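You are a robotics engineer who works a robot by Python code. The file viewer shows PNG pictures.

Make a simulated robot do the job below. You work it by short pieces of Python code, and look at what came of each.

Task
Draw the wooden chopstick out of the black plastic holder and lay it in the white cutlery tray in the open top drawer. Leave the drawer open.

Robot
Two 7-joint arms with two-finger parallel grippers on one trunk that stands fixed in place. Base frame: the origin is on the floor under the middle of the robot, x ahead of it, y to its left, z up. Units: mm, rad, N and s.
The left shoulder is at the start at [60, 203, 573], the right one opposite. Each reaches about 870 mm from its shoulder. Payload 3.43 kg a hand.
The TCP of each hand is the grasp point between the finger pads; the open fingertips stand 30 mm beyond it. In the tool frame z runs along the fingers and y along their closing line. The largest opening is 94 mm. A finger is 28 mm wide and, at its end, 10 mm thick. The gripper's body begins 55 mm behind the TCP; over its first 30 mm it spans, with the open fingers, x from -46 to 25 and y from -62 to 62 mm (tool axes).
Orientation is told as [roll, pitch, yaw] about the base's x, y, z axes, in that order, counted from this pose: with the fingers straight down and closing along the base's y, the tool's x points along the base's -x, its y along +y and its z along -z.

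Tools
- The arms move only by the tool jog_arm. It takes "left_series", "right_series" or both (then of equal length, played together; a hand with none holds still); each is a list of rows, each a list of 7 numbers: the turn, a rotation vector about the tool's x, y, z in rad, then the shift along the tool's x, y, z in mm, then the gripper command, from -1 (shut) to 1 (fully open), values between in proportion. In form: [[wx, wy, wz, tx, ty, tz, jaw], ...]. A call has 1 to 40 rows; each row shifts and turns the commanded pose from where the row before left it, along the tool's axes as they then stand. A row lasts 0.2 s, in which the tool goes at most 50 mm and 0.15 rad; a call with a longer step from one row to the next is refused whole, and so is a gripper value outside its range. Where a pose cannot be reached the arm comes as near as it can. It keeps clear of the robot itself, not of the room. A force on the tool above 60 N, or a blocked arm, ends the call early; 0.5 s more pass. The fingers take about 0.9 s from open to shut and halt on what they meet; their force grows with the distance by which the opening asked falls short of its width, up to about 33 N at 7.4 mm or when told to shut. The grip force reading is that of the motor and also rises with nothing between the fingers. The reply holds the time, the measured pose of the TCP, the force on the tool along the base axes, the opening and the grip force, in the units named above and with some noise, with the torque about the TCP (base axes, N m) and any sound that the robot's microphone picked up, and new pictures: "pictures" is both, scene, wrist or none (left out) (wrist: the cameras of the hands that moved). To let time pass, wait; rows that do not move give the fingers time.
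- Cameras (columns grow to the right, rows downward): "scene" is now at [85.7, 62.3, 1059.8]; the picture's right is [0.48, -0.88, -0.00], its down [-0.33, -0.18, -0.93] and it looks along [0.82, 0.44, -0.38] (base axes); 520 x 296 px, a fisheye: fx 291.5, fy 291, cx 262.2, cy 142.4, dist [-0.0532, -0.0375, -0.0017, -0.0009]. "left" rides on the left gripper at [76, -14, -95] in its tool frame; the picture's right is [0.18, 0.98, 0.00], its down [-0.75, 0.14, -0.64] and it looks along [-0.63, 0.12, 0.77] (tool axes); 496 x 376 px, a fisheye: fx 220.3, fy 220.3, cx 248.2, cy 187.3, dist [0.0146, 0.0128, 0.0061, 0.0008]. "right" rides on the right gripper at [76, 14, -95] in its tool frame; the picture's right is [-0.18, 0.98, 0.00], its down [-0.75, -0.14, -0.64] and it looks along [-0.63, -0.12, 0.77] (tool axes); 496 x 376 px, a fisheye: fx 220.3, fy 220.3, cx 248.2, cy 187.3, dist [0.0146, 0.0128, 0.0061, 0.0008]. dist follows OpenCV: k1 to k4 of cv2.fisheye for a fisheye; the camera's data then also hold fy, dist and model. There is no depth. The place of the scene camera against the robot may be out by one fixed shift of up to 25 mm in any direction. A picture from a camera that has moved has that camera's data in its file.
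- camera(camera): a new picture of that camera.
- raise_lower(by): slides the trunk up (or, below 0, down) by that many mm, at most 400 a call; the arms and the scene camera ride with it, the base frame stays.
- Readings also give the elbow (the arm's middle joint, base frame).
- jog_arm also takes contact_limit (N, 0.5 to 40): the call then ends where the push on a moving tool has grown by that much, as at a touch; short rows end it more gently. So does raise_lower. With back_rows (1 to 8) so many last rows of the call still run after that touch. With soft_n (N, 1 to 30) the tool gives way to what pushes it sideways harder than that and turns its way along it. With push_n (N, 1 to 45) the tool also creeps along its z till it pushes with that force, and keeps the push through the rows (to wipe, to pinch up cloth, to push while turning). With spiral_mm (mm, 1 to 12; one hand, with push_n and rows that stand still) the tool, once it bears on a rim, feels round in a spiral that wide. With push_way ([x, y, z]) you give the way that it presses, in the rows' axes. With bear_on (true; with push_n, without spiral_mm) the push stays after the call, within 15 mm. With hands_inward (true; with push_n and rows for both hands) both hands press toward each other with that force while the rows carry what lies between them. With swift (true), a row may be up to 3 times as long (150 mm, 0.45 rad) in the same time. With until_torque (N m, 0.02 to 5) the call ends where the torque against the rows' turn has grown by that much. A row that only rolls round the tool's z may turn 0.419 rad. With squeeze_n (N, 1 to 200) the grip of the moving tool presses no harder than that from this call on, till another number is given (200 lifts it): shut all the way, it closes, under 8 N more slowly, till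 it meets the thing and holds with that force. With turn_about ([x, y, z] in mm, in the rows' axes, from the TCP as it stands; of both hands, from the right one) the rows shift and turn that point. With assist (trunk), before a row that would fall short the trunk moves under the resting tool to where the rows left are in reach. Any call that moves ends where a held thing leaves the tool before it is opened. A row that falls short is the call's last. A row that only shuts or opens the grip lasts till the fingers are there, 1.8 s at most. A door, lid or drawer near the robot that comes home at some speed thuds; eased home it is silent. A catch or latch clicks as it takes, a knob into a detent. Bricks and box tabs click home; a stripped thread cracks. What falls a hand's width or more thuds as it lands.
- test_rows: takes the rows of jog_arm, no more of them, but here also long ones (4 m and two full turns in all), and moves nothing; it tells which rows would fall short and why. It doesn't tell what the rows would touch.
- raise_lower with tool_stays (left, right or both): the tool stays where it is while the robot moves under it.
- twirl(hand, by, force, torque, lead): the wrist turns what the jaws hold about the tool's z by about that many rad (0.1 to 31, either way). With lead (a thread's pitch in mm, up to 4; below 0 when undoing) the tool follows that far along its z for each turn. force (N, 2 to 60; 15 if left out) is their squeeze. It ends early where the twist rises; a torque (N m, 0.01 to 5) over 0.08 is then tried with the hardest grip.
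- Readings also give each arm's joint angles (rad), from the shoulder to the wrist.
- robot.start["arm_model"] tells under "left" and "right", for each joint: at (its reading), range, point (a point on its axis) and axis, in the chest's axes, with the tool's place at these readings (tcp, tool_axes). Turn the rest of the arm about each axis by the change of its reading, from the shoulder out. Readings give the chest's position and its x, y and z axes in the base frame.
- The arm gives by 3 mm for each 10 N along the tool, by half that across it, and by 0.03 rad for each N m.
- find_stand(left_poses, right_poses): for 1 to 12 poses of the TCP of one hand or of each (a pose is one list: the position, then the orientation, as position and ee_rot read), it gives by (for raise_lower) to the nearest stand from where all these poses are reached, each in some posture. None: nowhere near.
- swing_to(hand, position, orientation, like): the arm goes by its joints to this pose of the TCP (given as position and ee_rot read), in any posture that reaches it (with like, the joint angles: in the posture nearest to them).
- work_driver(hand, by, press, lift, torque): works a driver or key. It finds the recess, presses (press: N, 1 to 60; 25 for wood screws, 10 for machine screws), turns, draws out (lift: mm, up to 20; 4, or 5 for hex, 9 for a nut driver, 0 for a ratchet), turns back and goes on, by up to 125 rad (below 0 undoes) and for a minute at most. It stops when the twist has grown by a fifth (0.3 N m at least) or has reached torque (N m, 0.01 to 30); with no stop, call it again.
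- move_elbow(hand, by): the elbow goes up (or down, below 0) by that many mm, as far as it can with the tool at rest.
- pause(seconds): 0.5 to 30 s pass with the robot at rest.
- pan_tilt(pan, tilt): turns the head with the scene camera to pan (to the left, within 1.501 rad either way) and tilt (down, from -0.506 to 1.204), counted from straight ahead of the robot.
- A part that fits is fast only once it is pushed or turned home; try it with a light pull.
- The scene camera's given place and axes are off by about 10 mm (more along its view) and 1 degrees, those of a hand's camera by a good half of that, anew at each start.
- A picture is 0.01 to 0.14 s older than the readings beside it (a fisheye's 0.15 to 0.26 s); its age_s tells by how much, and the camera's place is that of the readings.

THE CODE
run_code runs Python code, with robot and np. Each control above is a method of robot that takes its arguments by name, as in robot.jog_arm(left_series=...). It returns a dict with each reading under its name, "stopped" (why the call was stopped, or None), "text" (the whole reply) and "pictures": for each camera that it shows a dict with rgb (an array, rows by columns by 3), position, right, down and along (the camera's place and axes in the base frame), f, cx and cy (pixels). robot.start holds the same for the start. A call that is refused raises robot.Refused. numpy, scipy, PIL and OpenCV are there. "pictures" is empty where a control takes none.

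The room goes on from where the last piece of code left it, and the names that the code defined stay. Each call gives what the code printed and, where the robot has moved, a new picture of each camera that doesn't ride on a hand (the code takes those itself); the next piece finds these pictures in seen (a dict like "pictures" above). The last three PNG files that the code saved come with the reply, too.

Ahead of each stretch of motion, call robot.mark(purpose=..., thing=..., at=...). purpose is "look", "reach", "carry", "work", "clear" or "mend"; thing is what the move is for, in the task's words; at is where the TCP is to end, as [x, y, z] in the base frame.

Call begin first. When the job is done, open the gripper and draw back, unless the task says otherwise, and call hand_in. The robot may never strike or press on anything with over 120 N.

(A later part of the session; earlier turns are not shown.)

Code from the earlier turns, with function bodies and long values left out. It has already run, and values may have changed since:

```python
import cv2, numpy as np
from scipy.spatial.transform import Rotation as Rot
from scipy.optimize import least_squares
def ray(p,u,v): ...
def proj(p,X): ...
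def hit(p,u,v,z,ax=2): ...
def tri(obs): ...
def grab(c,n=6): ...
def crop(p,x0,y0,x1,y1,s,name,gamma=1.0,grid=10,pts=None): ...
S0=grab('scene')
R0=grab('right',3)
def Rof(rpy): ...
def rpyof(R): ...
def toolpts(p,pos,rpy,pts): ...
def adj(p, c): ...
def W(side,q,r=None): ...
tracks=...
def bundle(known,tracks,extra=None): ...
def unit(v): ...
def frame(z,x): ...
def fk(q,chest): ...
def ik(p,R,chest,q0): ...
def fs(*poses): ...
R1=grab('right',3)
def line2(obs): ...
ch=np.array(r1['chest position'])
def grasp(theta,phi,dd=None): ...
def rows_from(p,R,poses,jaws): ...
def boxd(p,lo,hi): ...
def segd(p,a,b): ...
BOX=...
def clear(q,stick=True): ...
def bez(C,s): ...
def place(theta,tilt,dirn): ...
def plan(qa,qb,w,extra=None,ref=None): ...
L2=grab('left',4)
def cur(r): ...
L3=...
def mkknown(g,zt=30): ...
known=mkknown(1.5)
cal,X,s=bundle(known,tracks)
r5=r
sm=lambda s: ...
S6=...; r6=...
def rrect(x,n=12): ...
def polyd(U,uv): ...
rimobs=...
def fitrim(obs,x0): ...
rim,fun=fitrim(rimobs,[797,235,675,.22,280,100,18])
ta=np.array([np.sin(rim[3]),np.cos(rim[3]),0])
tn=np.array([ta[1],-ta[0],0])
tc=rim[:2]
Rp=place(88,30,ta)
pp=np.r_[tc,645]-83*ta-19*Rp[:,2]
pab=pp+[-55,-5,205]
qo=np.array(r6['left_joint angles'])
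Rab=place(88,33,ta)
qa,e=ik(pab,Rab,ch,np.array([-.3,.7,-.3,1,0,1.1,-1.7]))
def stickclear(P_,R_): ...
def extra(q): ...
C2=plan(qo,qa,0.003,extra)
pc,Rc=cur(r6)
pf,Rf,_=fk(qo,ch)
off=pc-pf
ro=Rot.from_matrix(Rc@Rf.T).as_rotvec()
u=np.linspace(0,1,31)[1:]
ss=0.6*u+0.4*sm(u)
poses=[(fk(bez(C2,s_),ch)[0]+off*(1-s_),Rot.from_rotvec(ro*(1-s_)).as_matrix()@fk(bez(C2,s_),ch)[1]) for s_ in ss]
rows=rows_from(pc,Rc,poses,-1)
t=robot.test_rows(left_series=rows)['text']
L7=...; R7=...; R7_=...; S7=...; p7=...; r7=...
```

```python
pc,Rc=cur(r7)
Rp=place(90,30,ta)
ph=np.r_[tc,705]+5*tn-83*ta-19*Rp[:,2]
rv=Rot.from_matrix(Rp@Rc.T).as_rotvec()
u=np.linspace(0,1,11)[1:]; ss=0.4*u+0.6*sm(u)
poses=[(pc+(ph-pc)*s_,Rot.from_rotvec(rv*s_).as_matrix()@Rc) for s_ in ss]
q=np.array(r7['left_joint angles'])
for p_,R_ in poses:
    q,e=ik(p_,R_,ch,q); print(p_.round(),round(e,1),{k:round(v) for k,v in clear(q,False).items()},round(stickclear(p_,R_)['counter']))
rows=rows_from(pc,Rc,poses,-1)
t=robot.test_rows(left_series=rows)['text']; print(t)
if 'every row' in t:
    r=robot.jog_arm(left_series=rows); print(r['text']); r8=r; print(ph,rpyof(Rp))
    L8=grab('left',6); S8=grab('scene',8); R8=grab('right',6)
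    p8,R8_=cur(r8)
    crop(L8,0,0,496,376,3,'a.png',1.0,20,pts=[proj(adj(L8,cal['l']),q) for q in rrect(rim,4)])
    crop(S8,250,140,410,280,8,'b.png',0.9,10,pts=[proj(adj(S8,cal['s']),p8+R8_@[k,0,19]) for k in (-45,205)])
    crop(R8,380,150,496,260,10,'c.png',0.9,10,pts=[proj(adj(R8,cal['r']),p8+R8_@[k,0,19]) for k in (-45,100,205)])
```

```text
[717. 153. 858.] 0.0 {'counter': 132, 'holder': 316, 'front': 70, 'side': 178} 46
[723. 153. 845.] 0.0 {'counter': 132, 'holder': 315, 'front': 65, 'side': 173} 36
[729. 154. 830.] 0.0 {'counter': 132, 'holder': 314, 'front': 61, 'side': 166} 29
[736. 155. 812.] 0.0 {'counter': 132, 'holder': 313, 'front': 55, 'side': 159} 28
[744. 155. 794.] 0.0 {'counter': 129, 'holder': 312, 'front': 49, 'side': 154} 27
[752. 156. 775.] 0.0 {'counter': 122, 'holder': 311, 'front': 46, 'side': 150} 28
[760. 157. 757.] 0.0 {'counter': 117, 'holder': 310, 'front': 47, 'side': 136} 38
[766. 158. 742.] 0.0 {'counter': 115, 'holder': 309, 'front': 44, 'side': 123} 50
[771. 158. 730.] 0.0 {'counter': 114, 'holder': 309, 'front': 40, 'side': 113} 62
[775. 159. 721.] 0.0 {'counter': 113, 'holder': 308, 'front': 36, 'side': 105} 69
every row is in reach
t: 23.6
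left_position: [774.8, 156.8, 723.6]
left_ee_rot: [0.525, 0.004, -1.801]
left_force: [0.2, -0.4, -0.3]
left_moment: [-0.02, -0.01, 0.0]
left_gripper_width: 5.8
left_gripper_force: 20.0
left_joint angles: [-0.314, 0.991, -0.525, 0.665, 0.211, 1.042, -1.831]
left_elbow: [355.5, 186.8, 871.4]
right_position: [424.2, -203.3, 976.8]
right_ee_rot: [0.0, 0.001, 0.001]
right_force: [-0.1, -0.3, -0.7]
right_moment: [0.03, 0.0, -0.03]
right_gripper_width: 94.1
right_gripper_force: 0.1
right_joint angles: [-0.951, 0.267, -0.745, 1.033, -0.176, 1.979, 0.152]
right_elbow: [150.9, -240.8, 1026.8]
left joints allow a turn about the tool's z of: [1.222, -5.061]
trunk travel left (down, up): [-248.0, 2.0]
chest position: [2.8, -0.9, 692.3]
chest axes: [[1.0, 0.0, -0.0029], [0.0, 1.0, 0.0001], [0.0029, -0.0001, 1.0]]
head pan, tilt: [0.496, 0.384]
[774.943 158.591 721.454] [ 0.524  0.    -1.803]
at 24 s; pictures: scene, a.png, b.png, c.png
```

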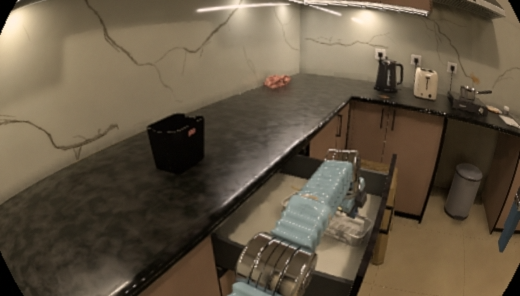

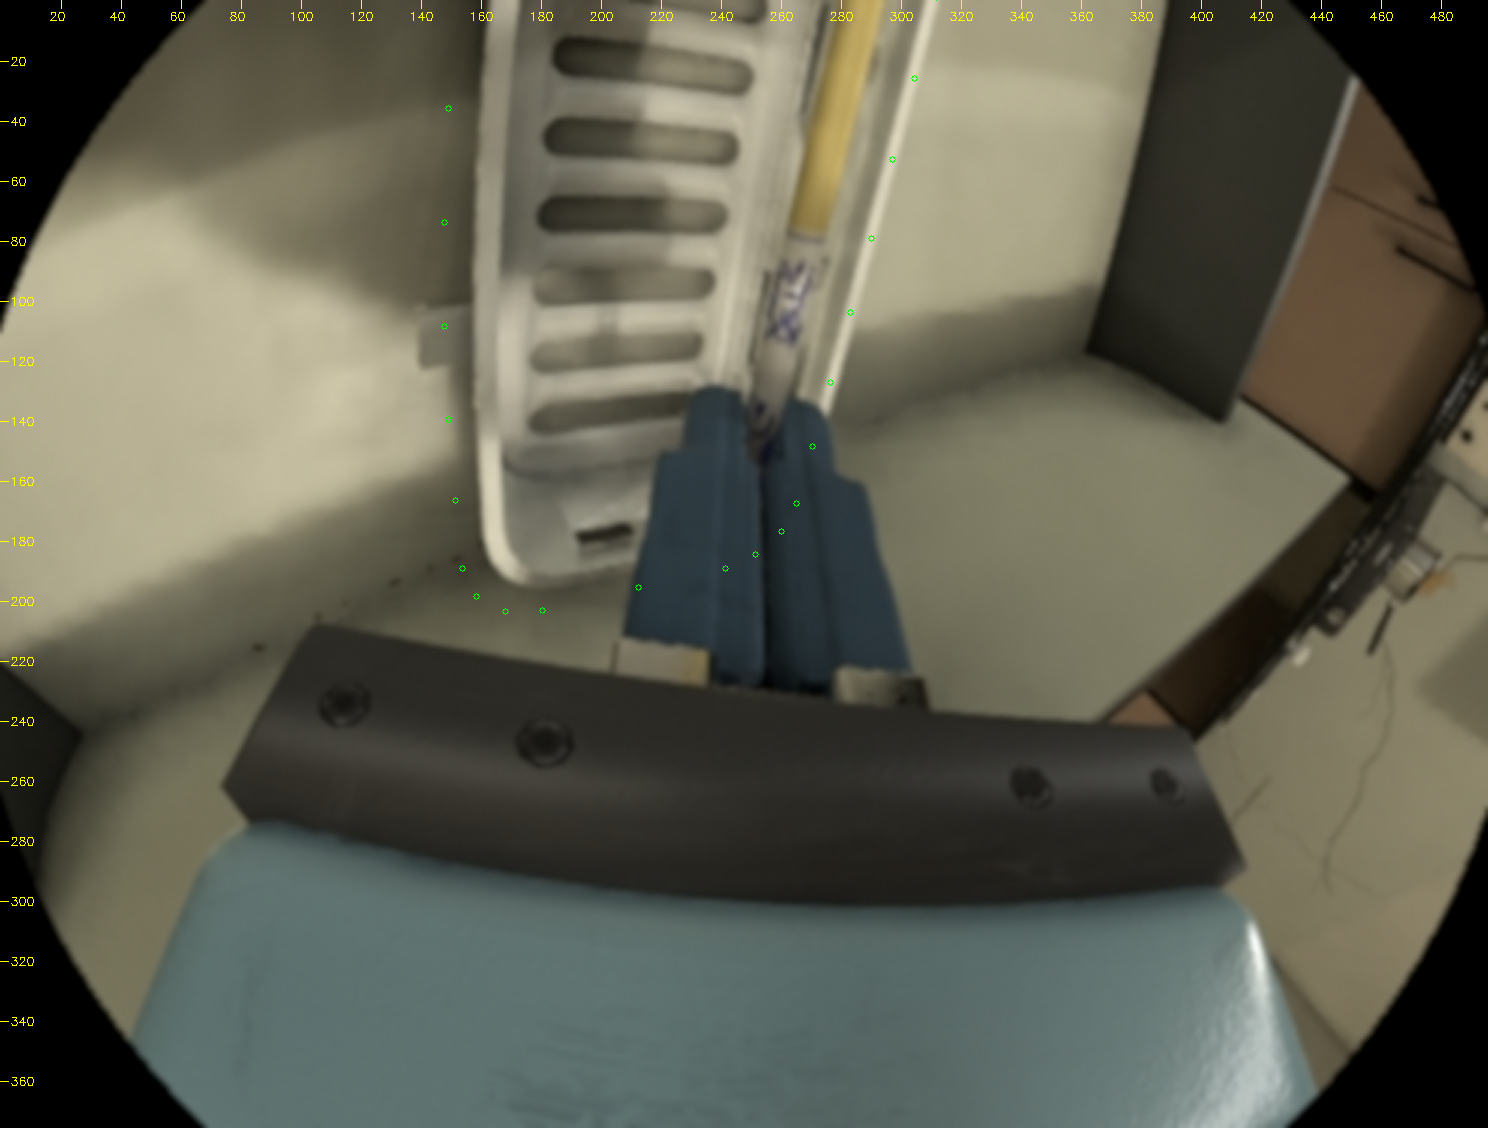

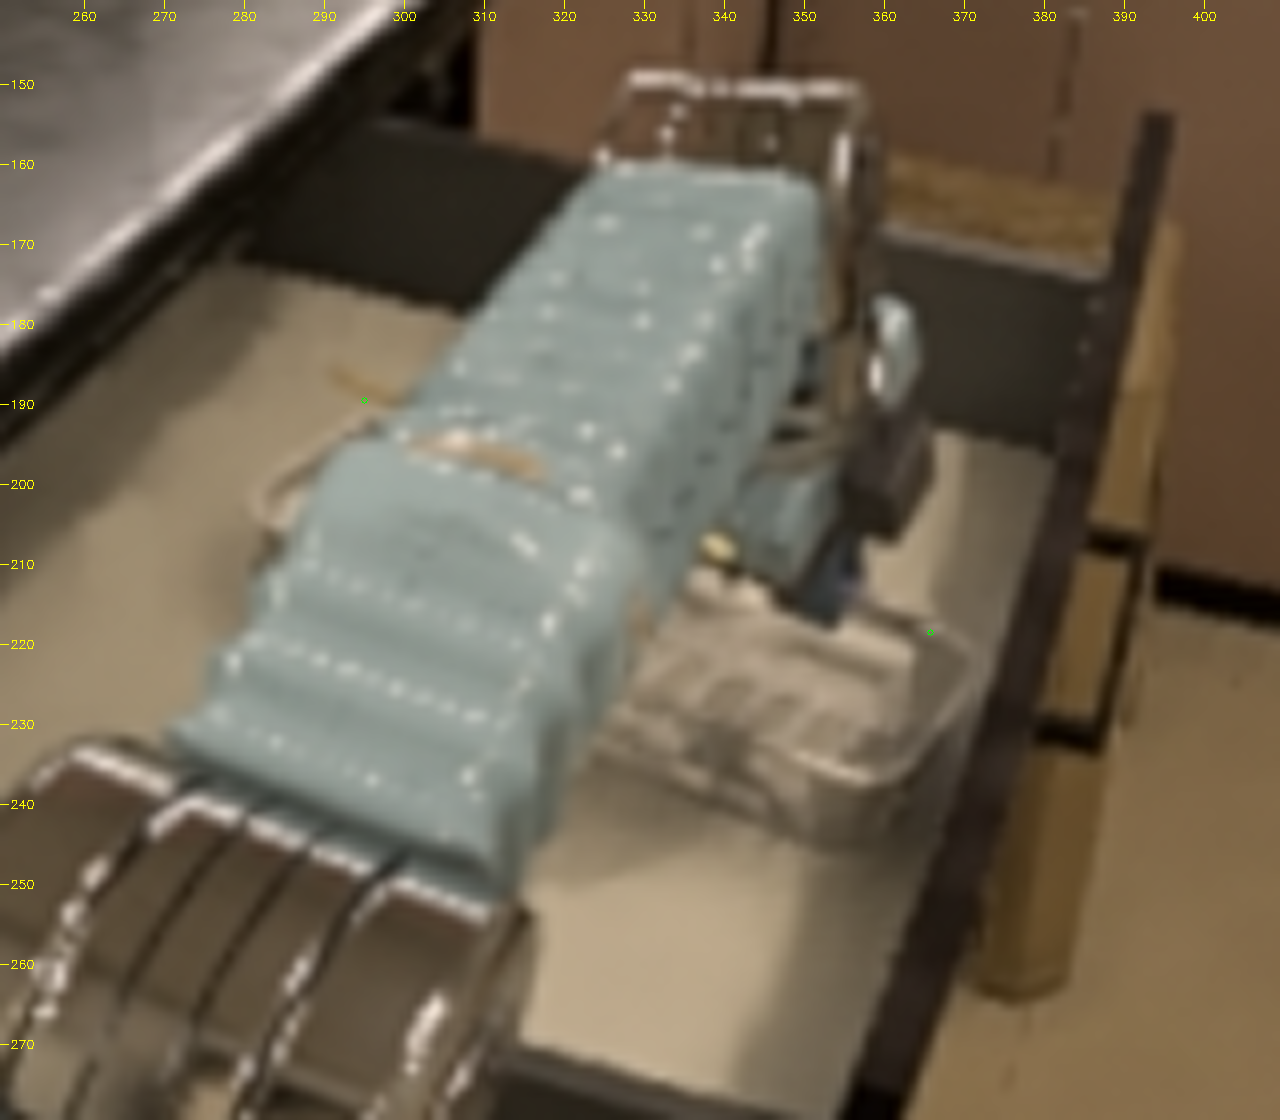

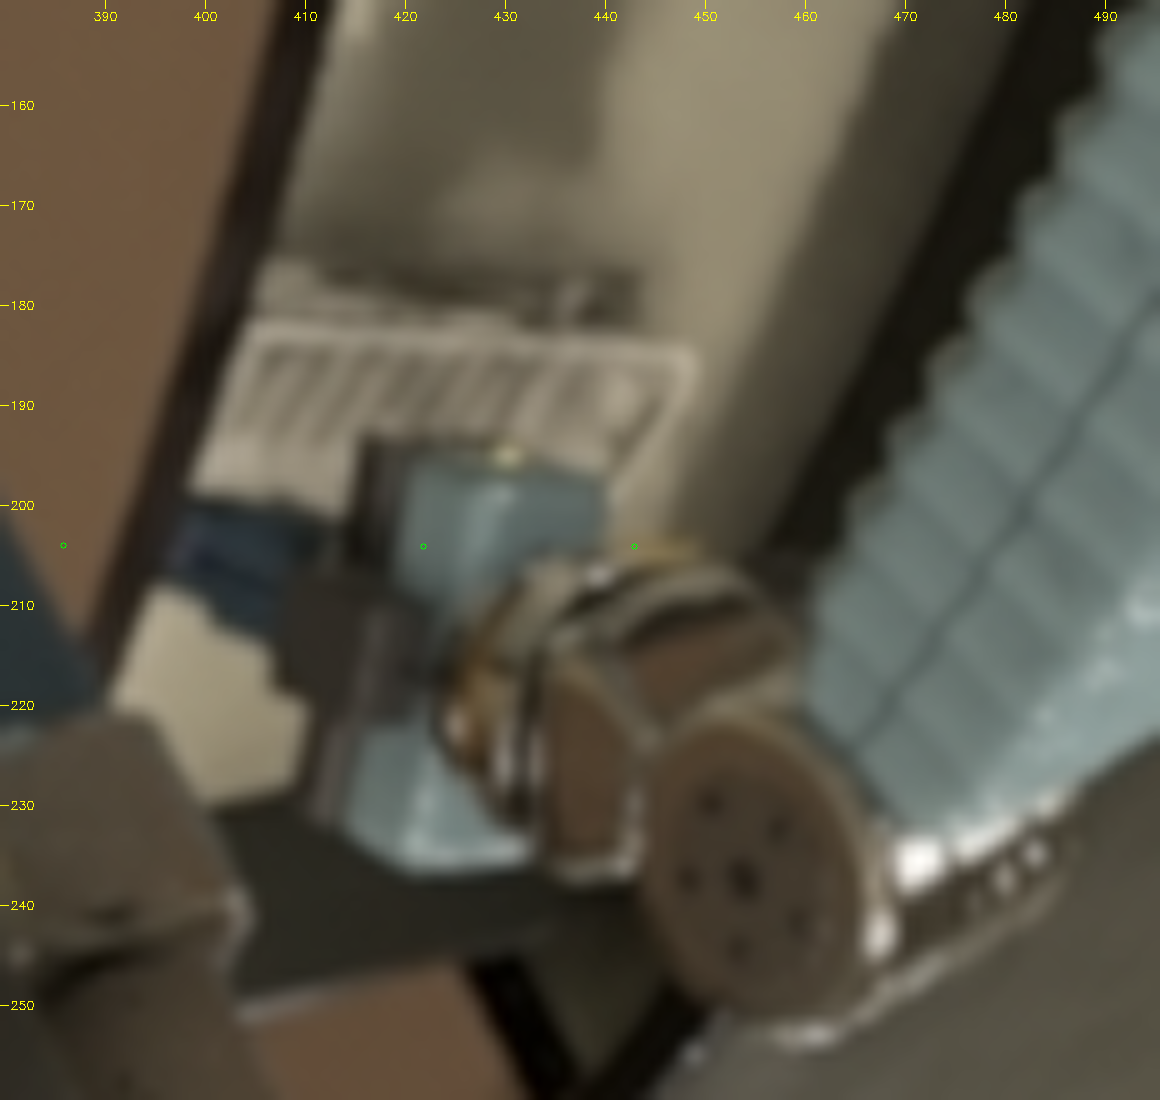

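```python
def grab2(c,n=10):
    ps=[robot.camera(camera=c)['pictures'][c] for i in range(n)]
    p=dict(ps[0]); p['rgb']=np.mean([q['rgb'].astype(float) for q in ps],0)
    print(c,np.std([q['position'] for q in ps],0),np.std([q['along'] for q in ps],0))
    for k in ['position','right','down','along']: p[k]=np.mean([q[k] for q in ps],0)
    return p
L8=grab2('left');S8=grab2('scene');R8=grab2('right')
print(R8_.T@(L8['position']-p8),R7_.T@(L7['position']-p7))
def stretch(p,x0,y0,x1,y1):
    q=dict(p); a=p['rgb'][y0:y1,x0:x1]; lo,hi=np.percentile(a,3),np.percentile(a,99.5); q['rgb']=((p['rgb']-lo)/(hi-lo)*255).clip(0,255); return q
crop(stretch(L7,155,0,265,125),155,0,265,125,9,'a.png',1.2,10)
crop(stretch(L8,140,0,320,205),130,0,320,205,6,'b.png',1.2,10)
crop(stretch(S8,275,175,310,210),275,175,310,210,24,'c.png',1.0,5)
```

```text
left [0. 0. 0.] [0. 0. 0.]
scene [0. 0. 0.] [0. 0. 0.]
right [0. 0. 0.] [0. 0. 0.]
[ 76.059 -14.527 -94.158] [ 74.958 -15.023 -94.897]
at 24 s; pictures: a.png, b.png, c.png
```

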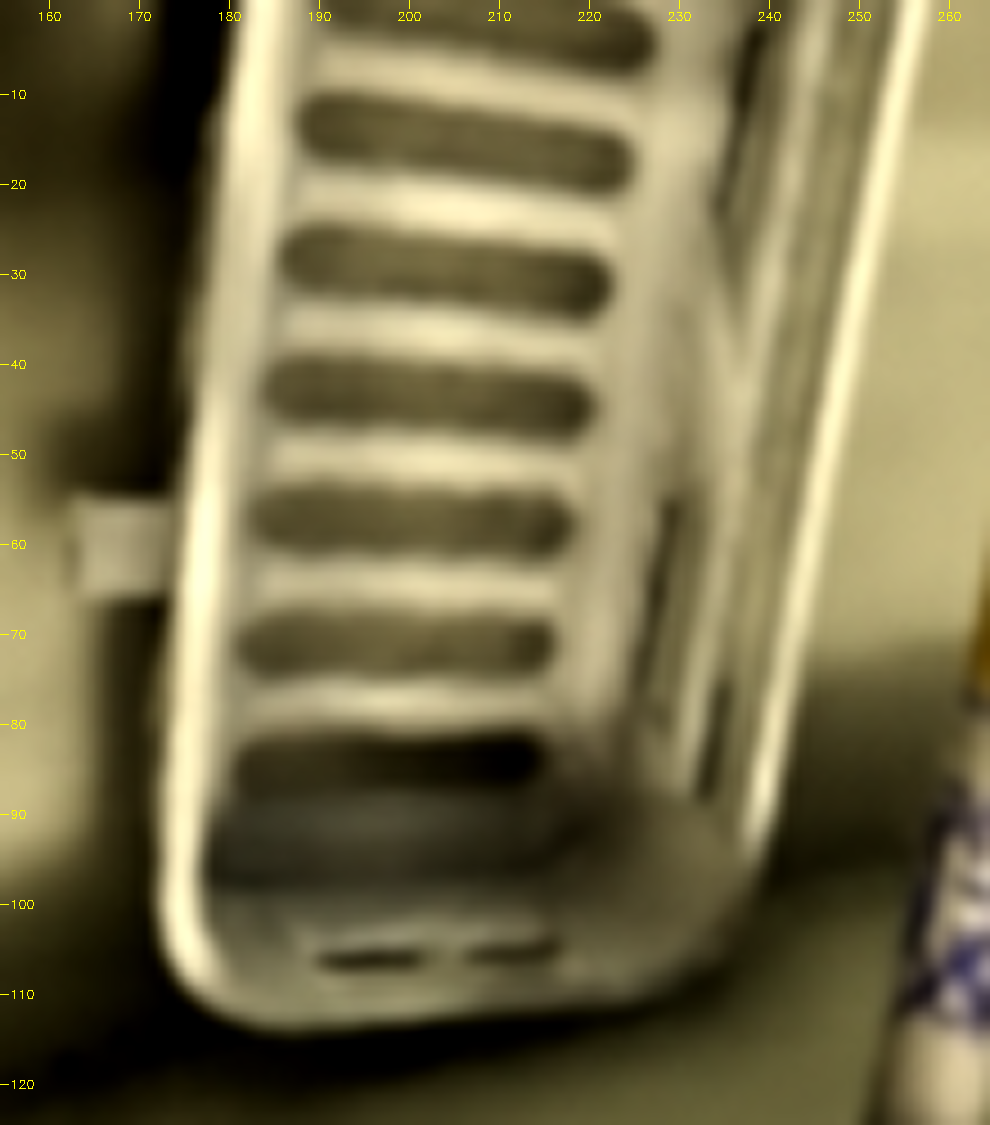

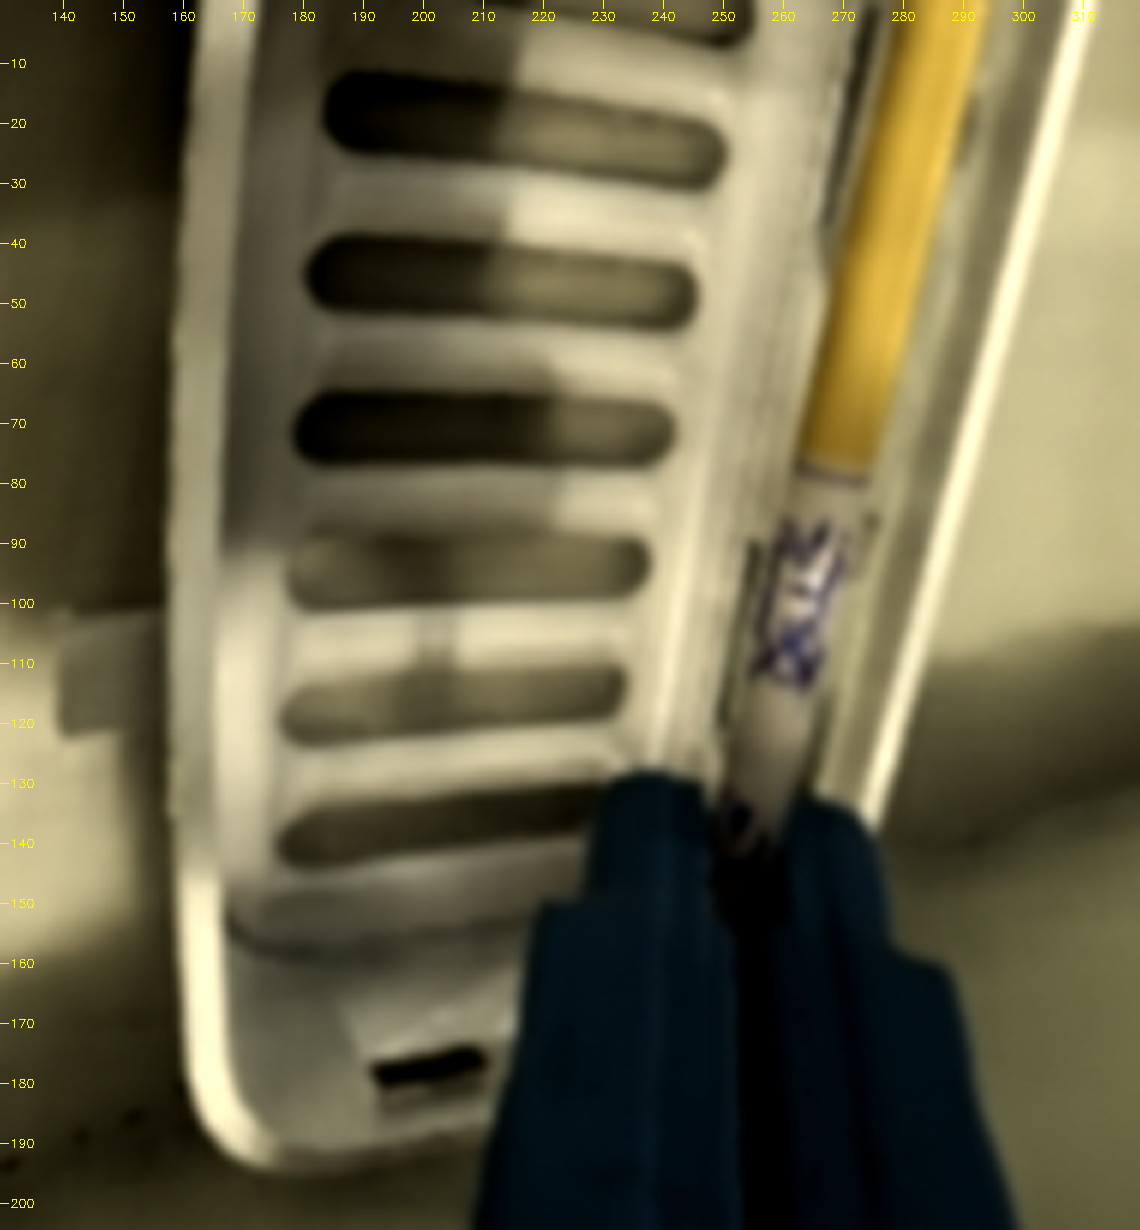

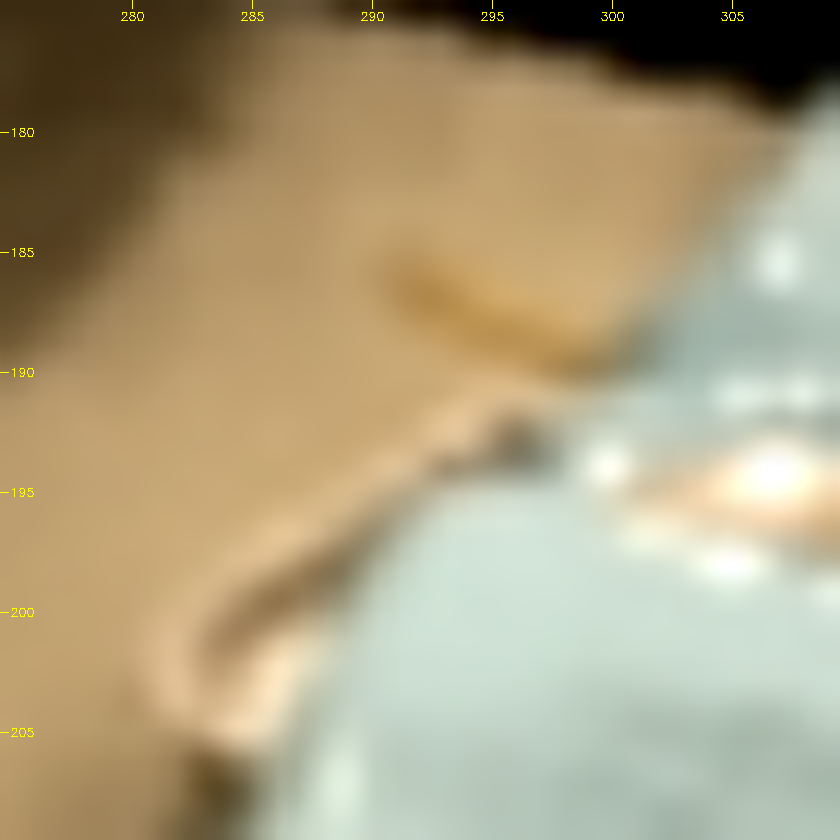

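```python
l7=[(180,85.5),(180.7,71.5),(182,57.3),(183.3,43),(185.3,28.5),(187.3,13.5)]; l8=[(175.5,140),(176,119),(177,95.5),(178,71),(180.3,45),(183,18)]
r7_=[(216.5,71),(218.3,58),(220.5,44.7),(222.7,31.3),(225,17.5)]; r8_=[(234,114),(238,93.5),(242,71.5),(246,48.5),(250.7,25)]
for i,(a,b) in enumerate(zip(l7,l8)): tracks['sl%d'%i]=[('l',L7,*a),('l',L8,*b)]
for i,(a,b) in enumerate(zip(r7_,r8_)): tracks['sr%d'%(i+1)]=[('l',L7,*a),('l',L8,*b)]
tracks['ffi']=[('l',L7,385,107),('l',L8,449,160),('s',S8,392.3,153.7)]
tracks['dcorner']=[('l',L7,314.5,82.5),('l',L8,361.5,116.5),('s',S8,381.3,196.3)]
tracks['dtop']=[('l',L7,351,94.5),('l',L8,408,140)]
tracks['endslot']=[('l',L7,195.7,106.2),('l',L8,201,177.3)]
tracks['tab']=[('l',L7,163.3,66),('l',L8,139.3,122.5)]
rimobs2=rimobs+[('l',L7,[(183,3),(179,35),(176.3,60),(174.7,85),(174.7,103),(179,110.3),(187,112.7),(205,111.5),(222,109.3),(232.5,103),(239,88),(244,58),(250,27),(255.5,2)]),
('l',L8,[(167,3),(164,40),(162,80),(161.3,120),(162.5,160),(165.5,184),(172,191.5),(180,192.5),(205,188),(275.5,131),(286,90),(297,48),(309,3)]),
('s',S8,[(281.5,202),(286,197.2),(290.5,194),(293.5,192.2)]),('r',R8,[(407,182.5),(425,183),(446,185),(448.3,187.3),(443.5,195)])]
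stickobs=[(0,'s',S7,r7,(373.3,183)),(0,'r',R7,r7,(417.7,232.7)),(0,'s',S6,r6,(136.7,57.2)),(1,'s',S8,r8,(290.5,186)),(1,'r',R8,r8,(449.5,204.5))]
def projv(p,Xs):
    D=np.atleast_2d(Xs)-p['position']; x,y,z=D@p['right'],D@p['down'],D@p['along']
    r=np.hypot(x,y); t=np.arctan2(r,z); k=p['dist']; td=t*(1+k[0]*t**2+k[1]*t**4+k[2]*t**6+k[3]*t**8)
    return np.c_[p['cx']+p['f']*td*x/r,p['cy']+p['fy']*td*y/r]
def bundle2():
    names=list(tracks); X0=[tri([(adj(o[1],cal[o[0]]),o[2],o[3]) for o in tracks[n]])[0] for n in names]
    def un(x): return {'s':x[:6],'l':x[6:12],'r':x[12:18]},x[18:25],x[25:31].reshape(2,3),{n:x[31+3*i:34+3*i] for i,n in enumerate(names)}
    def res(x):
        c,rm,sk,X=un(x); r=[]; cache={}
        def A(k,p):
            if id(p) not in cache: cache[id(p)]=adj(p,c[k])
            return cache[id(p)]
        r+=list(c['s']/[12,12,14,.012,.012,.012])+list(c['l']/[4,4,5,.007,.007,.007])+list(c['r']/[4,4,5,.007,.007,.007])
        for k,p,Q,uv,s in known: r+=list((proj(A(k,p),Q)-uv)/2)
        for n in names:
            for k,p,u,v in tracks[n]: r+=list((proj(A(k,p),X[n])-[u,v])/0.9)
        r+=list((X['fto']-X['fbo'])[:2])+list((X['fti']-X['fbi'])[:2])+[(X['ffi']-X['fti'])[2]/1.5]
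        Pm=rrect(rm,6)
        for k,p,uvs in rimobs2:
            U=projv(A(k,p),Pm); r+=[polyd(U,np.array(uv))/0.9 for uv in uvs]
        for i,k,p,rr,uv in stickobs: r+=list((proj(A(k,p),W('left',sk[i],rr))-uv)/0.7)
        r+=list((W('left',sk[0],r5)-X['top'])/1.0)+[sk[0,1]/1,sk[1,1]/2,(sk[1,2]-19)/5]
        return np.array(r)
    s=least_squares(res,np.r_[cal['s'],cal['l'],cal['r'],rim,-44,0,19,220,0,19,np.ravel(X0)],x_scale='jac',max_nfev=12)
    return un(s.x)+(s,)
cal2,rim2,sk,X2,s=bundle2()
print(cal2,rim2,sk,s.cost,len(s.fun),np.round(s.fun[-16:],1))
ta=np.array([np.sin(rim2[3]),np.cos(rim2[3]),0]); tn=np.array([ta[1],-ta[0],0]); tc=rim2[:2]
def T(p): q=np.array(p)-np.r_[tc,0]; return np.array([q@ta,q@tn,q[2]]).round(1)
for n in X2: print(n,X2[n].round(1),T(X2[n]))
print('stick',T(W('left',sk[0],r8)),T(W('left',sk[1],r8)))
zf=np.mean([X2[n][2] for n in X2 if n[:2] in('sl','sr')]); Lc=adj(L8,cal2['l'])
print(zf,[T(hit(Lc,*q,zf)) for q in [(182,157.5),(200,156),(215,153),(170,153),(166,120),(246,95)]])
```

```text
{'s': array([  1.966, -13.157,   4.877,  -0.007,  -0.01 ,  -0.003]), 'l': array([-2.951,  2.928,  1.145, -0.007,  0.015,  0.011]), 'r': array([-2.24 , -9.327, -7.141, -0.01 , -0.007,  0.   ])} [808.203 238.995 664.375   0.231 291.953  98.655  20.99 ] [[-44.848   1.203  18.633]
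 [223.013  -0.47   16.105]] 77.67778202247182 300 [-0.4  1.1  0.9 -0.5 -0.2 -1.  -0.5 -0.2 -0.7  0.3 -0.1 -0.2 -0.3  1.2
 -0.2 -0.6]
fto [488.1  65.4 772.1] [-242.2 -271.9  772.1]
fti [487.2  78.3 773.8] [-229.9 -275.8  773.8]
fbo [488.6  65.5 588.1] [-241.9 -271.5  588.1]
fbi [487.6  78.7 588.3] [-229.3 -275.4  588.3]
tray [788.7 378.  667.8] [130.8 -50.8 667.8]
cloth [1840.6  919.5  830.6] [898.6 849.5 830.6]
ffar [1087.3   72.7  781.6] [-98.1 309.8 781.6]
label [643.4 591.4 916.9] [ 305.4 -241.   916.9]
top [530.4 578.3 996.1] [ 266.8 -348.   996.1]
blue [557.4 588.9 968.7] [ 283.3 -324.2  968.7]
crack [ 777.6  996.2 1082.6] [ 730.1 -202.9 1082.6]
crack2 [435.7 986.6 815.5] [ 642.6 -533.5  815.5]
sl0 [755.7 126.9 614.8] [-121.1  -25.5  614.8]
sl1 [760.9 148.  613.7] [-99.4 -25.2 613.7]
sl2 [767.  168.4 609.7] [-78.1 -23.9 609.7]
sl3 [772.7 189.3 605.8] [-56.5 -23.2 605.8]
sl4 [779.7 210.6 600.2] [-34.1 -21.3 600.2]
sl5 [785.8 233.4 597.4] [-10.6 -20.5 597.4]
sr1 [816.9 137.9 620.3] [-96.4  31.6 620.3]
sr2 [822.4 158.7 619.9] [-74.9  32.2 619.9]
sr3 [828.3 179.4 618.2] [-53.4  33.2 618.2]
sr4 [834.9 200.2 614.9] [-31.6  34.9 614.9]
sr5 [835.8 222.7 622.1] [ -9.6  30.6 622.1]
ffi [1108.9   79.1  776.9] [-86.9 329.3 776.9]
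dcorner [1043.9   84.7  629.2] [-96.3 264.7 629.2]
dtop [1073.    81.6  710.2] [-92.7 293.7 710.2]
endslot [764.8 100.3 648.8] [-144.9  -10.6  648.8]
tab [728.9 170.  642.9] [-85.3 -61.5 642.9]
stick [-132.4   -3.3  707.9] [135.4  -6.2 710.3]
612.4661059598911 [array([-144.5,  -17.5,  612.5]), array([-146.5,    2.9,  612.5]), array([-145.8,   20.8,  612.5]), array([-136.5,  -30.3,  612.5]), array([-100.1,  -34. ,  612.5]), array([-78.9,  47.1, 612.5])]
at 24 s; pictures: none, as the robot has not moved
```

```python
slotobs=[]
for n in list(tracks):
    if n[:2] in('sl','sr'):
        for o in tracks.pop(n): slotobs.append((int(n[2]),-1 if n[1]=='l' else 1,o[0],o[1],o[2:]))
frames=[L2,L3,L7,L8]
def bundle3(x0=None):
    names=list(tracks); X0=[tri([(adj(o[1],cal[o[0]]),o[2],o[3]) for o in tracks[n]])[0] for n in names]; nf=len(frames); b=35+6*nf
    def un(x): return {'s':x[:6],'l':x[6:12],'r':x[12:18]},x[18:25],x[25:31].reshape(2,3),x[31:35],x[35:b].reshape(-1,6),{n:x[b+3*i:b+3+3*i] for i,n in enumerate(names)}
    def res(x):
        c,rm,sk,sl,F,X=un(x); r=[]; cache={id(p):adj(p,c['l']+f) for p,f in zip(frames,F)}
        def A(k,p):
            if id(p) not in cache: cache[id(p)]=adj(p,c[k])
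            return cache[id(p)]
        r+=list(c['s']/[12,12,14,.012,.012,.012])+list(c['l']/[4,4,5,.007,.007,.007])+list(c['r']/[4,4,5,.007,.007,.007])+list((F/[1,1,1,.005,.005,.005]).ravel())
        for k,p,Q,uv,s in known: r+=list((proj(A(k,p),Q)-uv)/2)
        for n in names:
            for k,p,u,v in tracks[n]: r+=list((proj(A(k,p),X[n])-[u,v])/0.9)
        r+=list((X['fto']-X['fbo'])[:2])+list((X['fti']-X['fbi'])[:2])+[(X['ffi']-X['fti'])[2]/1.5]
        Pm=rrect(rm,6); a=np.array([np.sin(rm[3]),np.cos(rm[3]),0]); n_=np.array([a[1],-a[0],0])
        for k,p,uvs in rimobs2:
            U=projv(A(k,p),Pm); r+=[polyd(U,np.array(uv))/0.9 for uv in uvs]
        for i,sg,k,p,uv in slotobs: r+=list((proj(A(k,p),np.r_[rm[:2],sl[0]]+a*(sl[1]+i*sl[2])+n_*sg*sl[3])-uv)/0.8)
        for i,k,p,rr,uv in stickobs: r+=list((proj(A(k,p),W('left',sk[i],rr))-uv)/0.7)
        r+=list((W('left',sk[0],r5)-X['top'])/1.0)+[sk[0,1]/1,sk[1,1]/2,(sk[1,2]-19)/5]
        return np.array(r)
    s=least_squares(res,np.r_[cal['s'],cal['l'],cal['r'],rim2,-44,0,19,220,0,19,625,-117,21,27,np.zeros(6*nf),np.ravel(X0)],x_scale='jac',max_nfev=12)
    return un(s.x)+(s,)
cal2,rim2,sk,sl,F,X2,s=bundle3()
sd=np.sqrt(np.diag(np.linalg.inv(s.jac.T@s.jac)))
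print(cal2,rim2,sk,sl,F,s.cost,len(s.fun),np.round(s.fun[-16:],1),sd[18:35],sep='\n')
ta=np.array([np.sin(rim2[3]),np.cos(rim2[3]),0]); tn=np.array([ta[1],-ta[0],0]); tc=rim2[:2]
for n in ['fti','ffi','dcorner','dtop','endslot','tab']: print(n,X2[n].round(1),T(X2[n]))
print('stick',T(W('left',sk[0],r8)),T(W('left',sk[1],r8)))
zf=sl[0]; Lc=adj(L8,cal2['l']+F[3])
print(zf,[T(hit(Lc,*q,zf)) for q in [(182,157.5),(200,156),(215,153),(170,153),(166,120),(246,95)]])
```

```text
{'s': array([  4.186, -13.59 ,   7.176,  -0.008,  -0.013,  -0.002]), 'l': array([-0.98 ,  4.281,  2.144, -0.002,  0.004,  0.001]), 'r': array([-2.17 , -8.617, -7.744, -0.008, -0.005,  0.001])}
[804.942 239.2   666.904   0.224 288.037  96.776  19.376]
[[-44.378   1.166  17.186]
 [223.17   -0.663  15.143]]
[ 627.38  -114.966   20.809   28.363]
[[ 0.719 -1.123 -0.061  0.003 -0.     0.001]
 [ 0.642  0.071 -0.004 -0.     0.003  0.001]
 [ 1.027 -0.914  0.429  0.002  0.004  0.003]
 [-1.149  0.618 -1.008 -0.001 -0.001 -0.002]]
39.59906121143602
324
[-0.4  0.7  1.1 -0.3 -0.6 -0.8 -0.6 -0.3 -1.   0.3  0.1 -0.2  0.1  1.2
 -0.3 -0.8]
[1.425 1.22  1.398 0.005 2.13  0.866 1.651 1.128 0.697 1.39  3.797 1.535
 3.657 1.739 1.148 0.207 0.297]
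fti [486.8  78.3 775. ] [-227.5 -274.5  775. ]
ffi [1103.7   81.4  775.2] [-87.6 326.4 775.2]
dcorner [1041.6   85.7  626.3] [-97.2 264.8 626.3]
dtop [1073.4   81.4  705.5] [-94.3 296.8 705.5]
endslot [761.5 105.2 655.6] [-140.3  -12.6  655.6]
tab [726.7 173.2 653.1] [-81.7 -61.7 653.1]
stick [-131.4   -1.8  709.1] [136.1  -2.7 711.1]
627.379593542936 [array([-135.2,  -22.1,  627.4]), array([-136.9,   -3.4,  627.4]), array([-136.2,   12.9,  627.4]), array([-127.9,  -33.9,  627.4]), array([-94.2, -37.1, 627.4]), array([-74.6,  37.2, 627.4])]
at 24 s; pictures: none, as the robot has not moved
```

```python
cal=cal2
def TW(a,n,z): return np.r_[tc,z]+a*ta+n*tn
pc,Rc=cur(r8)
A_=TW(-134.5,6,651.5); B_=TW(132,4,633)
Rs=place(90,30,B_-A_)
sdir=unit(sk[1]-sk[0]); Rk=frame(np.cross(sdir,[0,1,0]),sdir)
Rp=Rs@Rk.T; pp=A_-Rp@sk[0]
print(pp,T(pp+Rp@sk[1]),[T(pp+Rp@np.array([x,-17,30])) for x in(-14,14)])
rv=Rot.from_matrix(Rp@Rc.T).as_rotvec()
poses=[]
for s_,h_ in zip([.15,.35,.55,.72,.86,.95,1],[.3,.65,.9,1,1,1,1]):
    p_=pc+(pp-pc)*np.array([h_,h_,s_]); poses.append((p_,Rot.from_rotvec(rv*s_).as_matrix()@Rc))
q=np.array(r8['left_joint angles'])
for p_,R_ in poses:
    q,e=ik(p_,R_,ch,q); print(T(p_+R_@sk[0]),T(p_+R_@sk[1]),round(e,1),q[3],{k:round(v) for k,v in clear(q,False).items()})
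rows=rows_from(pc,Rc,poses,-1)
t=robot.test_rows(left_series=rows)['text']; print(t)
if 'every row' in t:
    robot.mark(purpose="carry",thing="wooden chopstick",at=[float(v) for v in pp])
    r=robot.jog_arm(left_series=rows,contact_limit=4); print(r['text']); r9=r; print(pp,rpyof(Rp))
    L9=grab('left',6); S9=grab('scene',8); R9=grab('right',6)
    print('stick',T(W('left',sk[0],r9)),T(W('left',sk[1],r9)))
    crop(L9,0,0,496,376,3,'a.png',1.0,20,pts=[proj(adj(L9,cal['l']),q) for q in rrect(rim2,4)])
    crop(S9,250,140,410,280,8,'b.png',0.9,10)
    crop(R9,380,140,496,250,10,'c.png',0.9,10)
```

```text
[781.727 153.022 662.542] [132.4   4.  633. ] [array([-105.6,   -3.2,  629.2]), array([-77.7,  -3.2, 627.1])]
[-132.2    0.5  700.5] [135.3  -0.5 699.3] 0.0 0.6567854377862725 {'counter': 116, 'holder': 311, 'front': 32, 'side': 100}
[-133.2    3.2  689. ] [134.3   2.  683.7] 0.0 0.6671970412113786 {'counter': 116, 'holder': 312, 'front': 28, 'side': 92}
[-133.9    5.2  677.4] [133.5   3.7 668.1] 0.0 0.6832674177420918 {'counter': 116, 'holder': 313, 'front': 27, 'side': 84}
[-134.3    6.   667.6] [133.    4.3 654.8] 0.0 0.7039308280414138 {'counter': 116, 'holder': 315, 'front': 28, 'side': 78}
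[-134.4    6.   659.6] [132.7   4.1 643.9] 0.0 0.7256374044241263 {'counter': 116, 'holder': 315, 'front': 29, 'side': 74}
[-134.5    6.   654.4] [132.5   4.  636.9] 0.0 0.7384313055298248 {'counter': 117, 'holder': 316, 'front': 29, 'side': 70}
[-134.5    6.   651.5] [132.4   4.  633. ] 0.0 0.7451741480990238 {'counter': 117, 'holder': 317, 'front': 30, 'side': 69}
every row is in reach
t: 26.5
left_position: [780.6, 154.6, 661.7]
left_ee_rot: [0.526, -0.072, -1.799]
left_force: [0.9, -0.2, 0.5]
left_moment: [0.0, 0.03, -0.01]
left_gripper_width: 5.8
left_gripper_force: 20.1
left_joint angles: [-0.264, 1.021, -0.457, 0.771, 0.257, 0.908, -1.868]
left_elbow: [361.3, 192.6, 858.2]
right_position: [424.1, -203.3, 976.8]
right_ee_rot: [0.0, 0.001, 0.001]
right_force: [-0.5, 0.0, 0.2]
right_moment: [0.0, 0.01, 0.02]
right_gripper_width: 94.1
right_gripper_force: 0.0
right_joint angles: [-0.951, 0.267, -0.745, 1.033, -0.176, 1.981, 0.152]
right_elbow: [150.9, -240.8, 1026.8]
left joints allow a turn about the tool's z of: [1.222, -5.061]
trunk travel left (down, up): [-248.0, 2.0]
chest position: [2.8, -0.9, 692.3]
chest axes: [[1.0, 0.0, -0.0029], [0.0, 1.0, 0.0001], [0.0029, -0.0001, 1.0]]
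head pan, tilt: [0.496, 0.384]
[781.727 153.022 662.542] [ 0.524 -0.072 -1.797]
stick [-133.2    4.5  650.7] [133.7   3.  632.3]
at 27 s; pictures: scene, a.png, b.png, c.png
```

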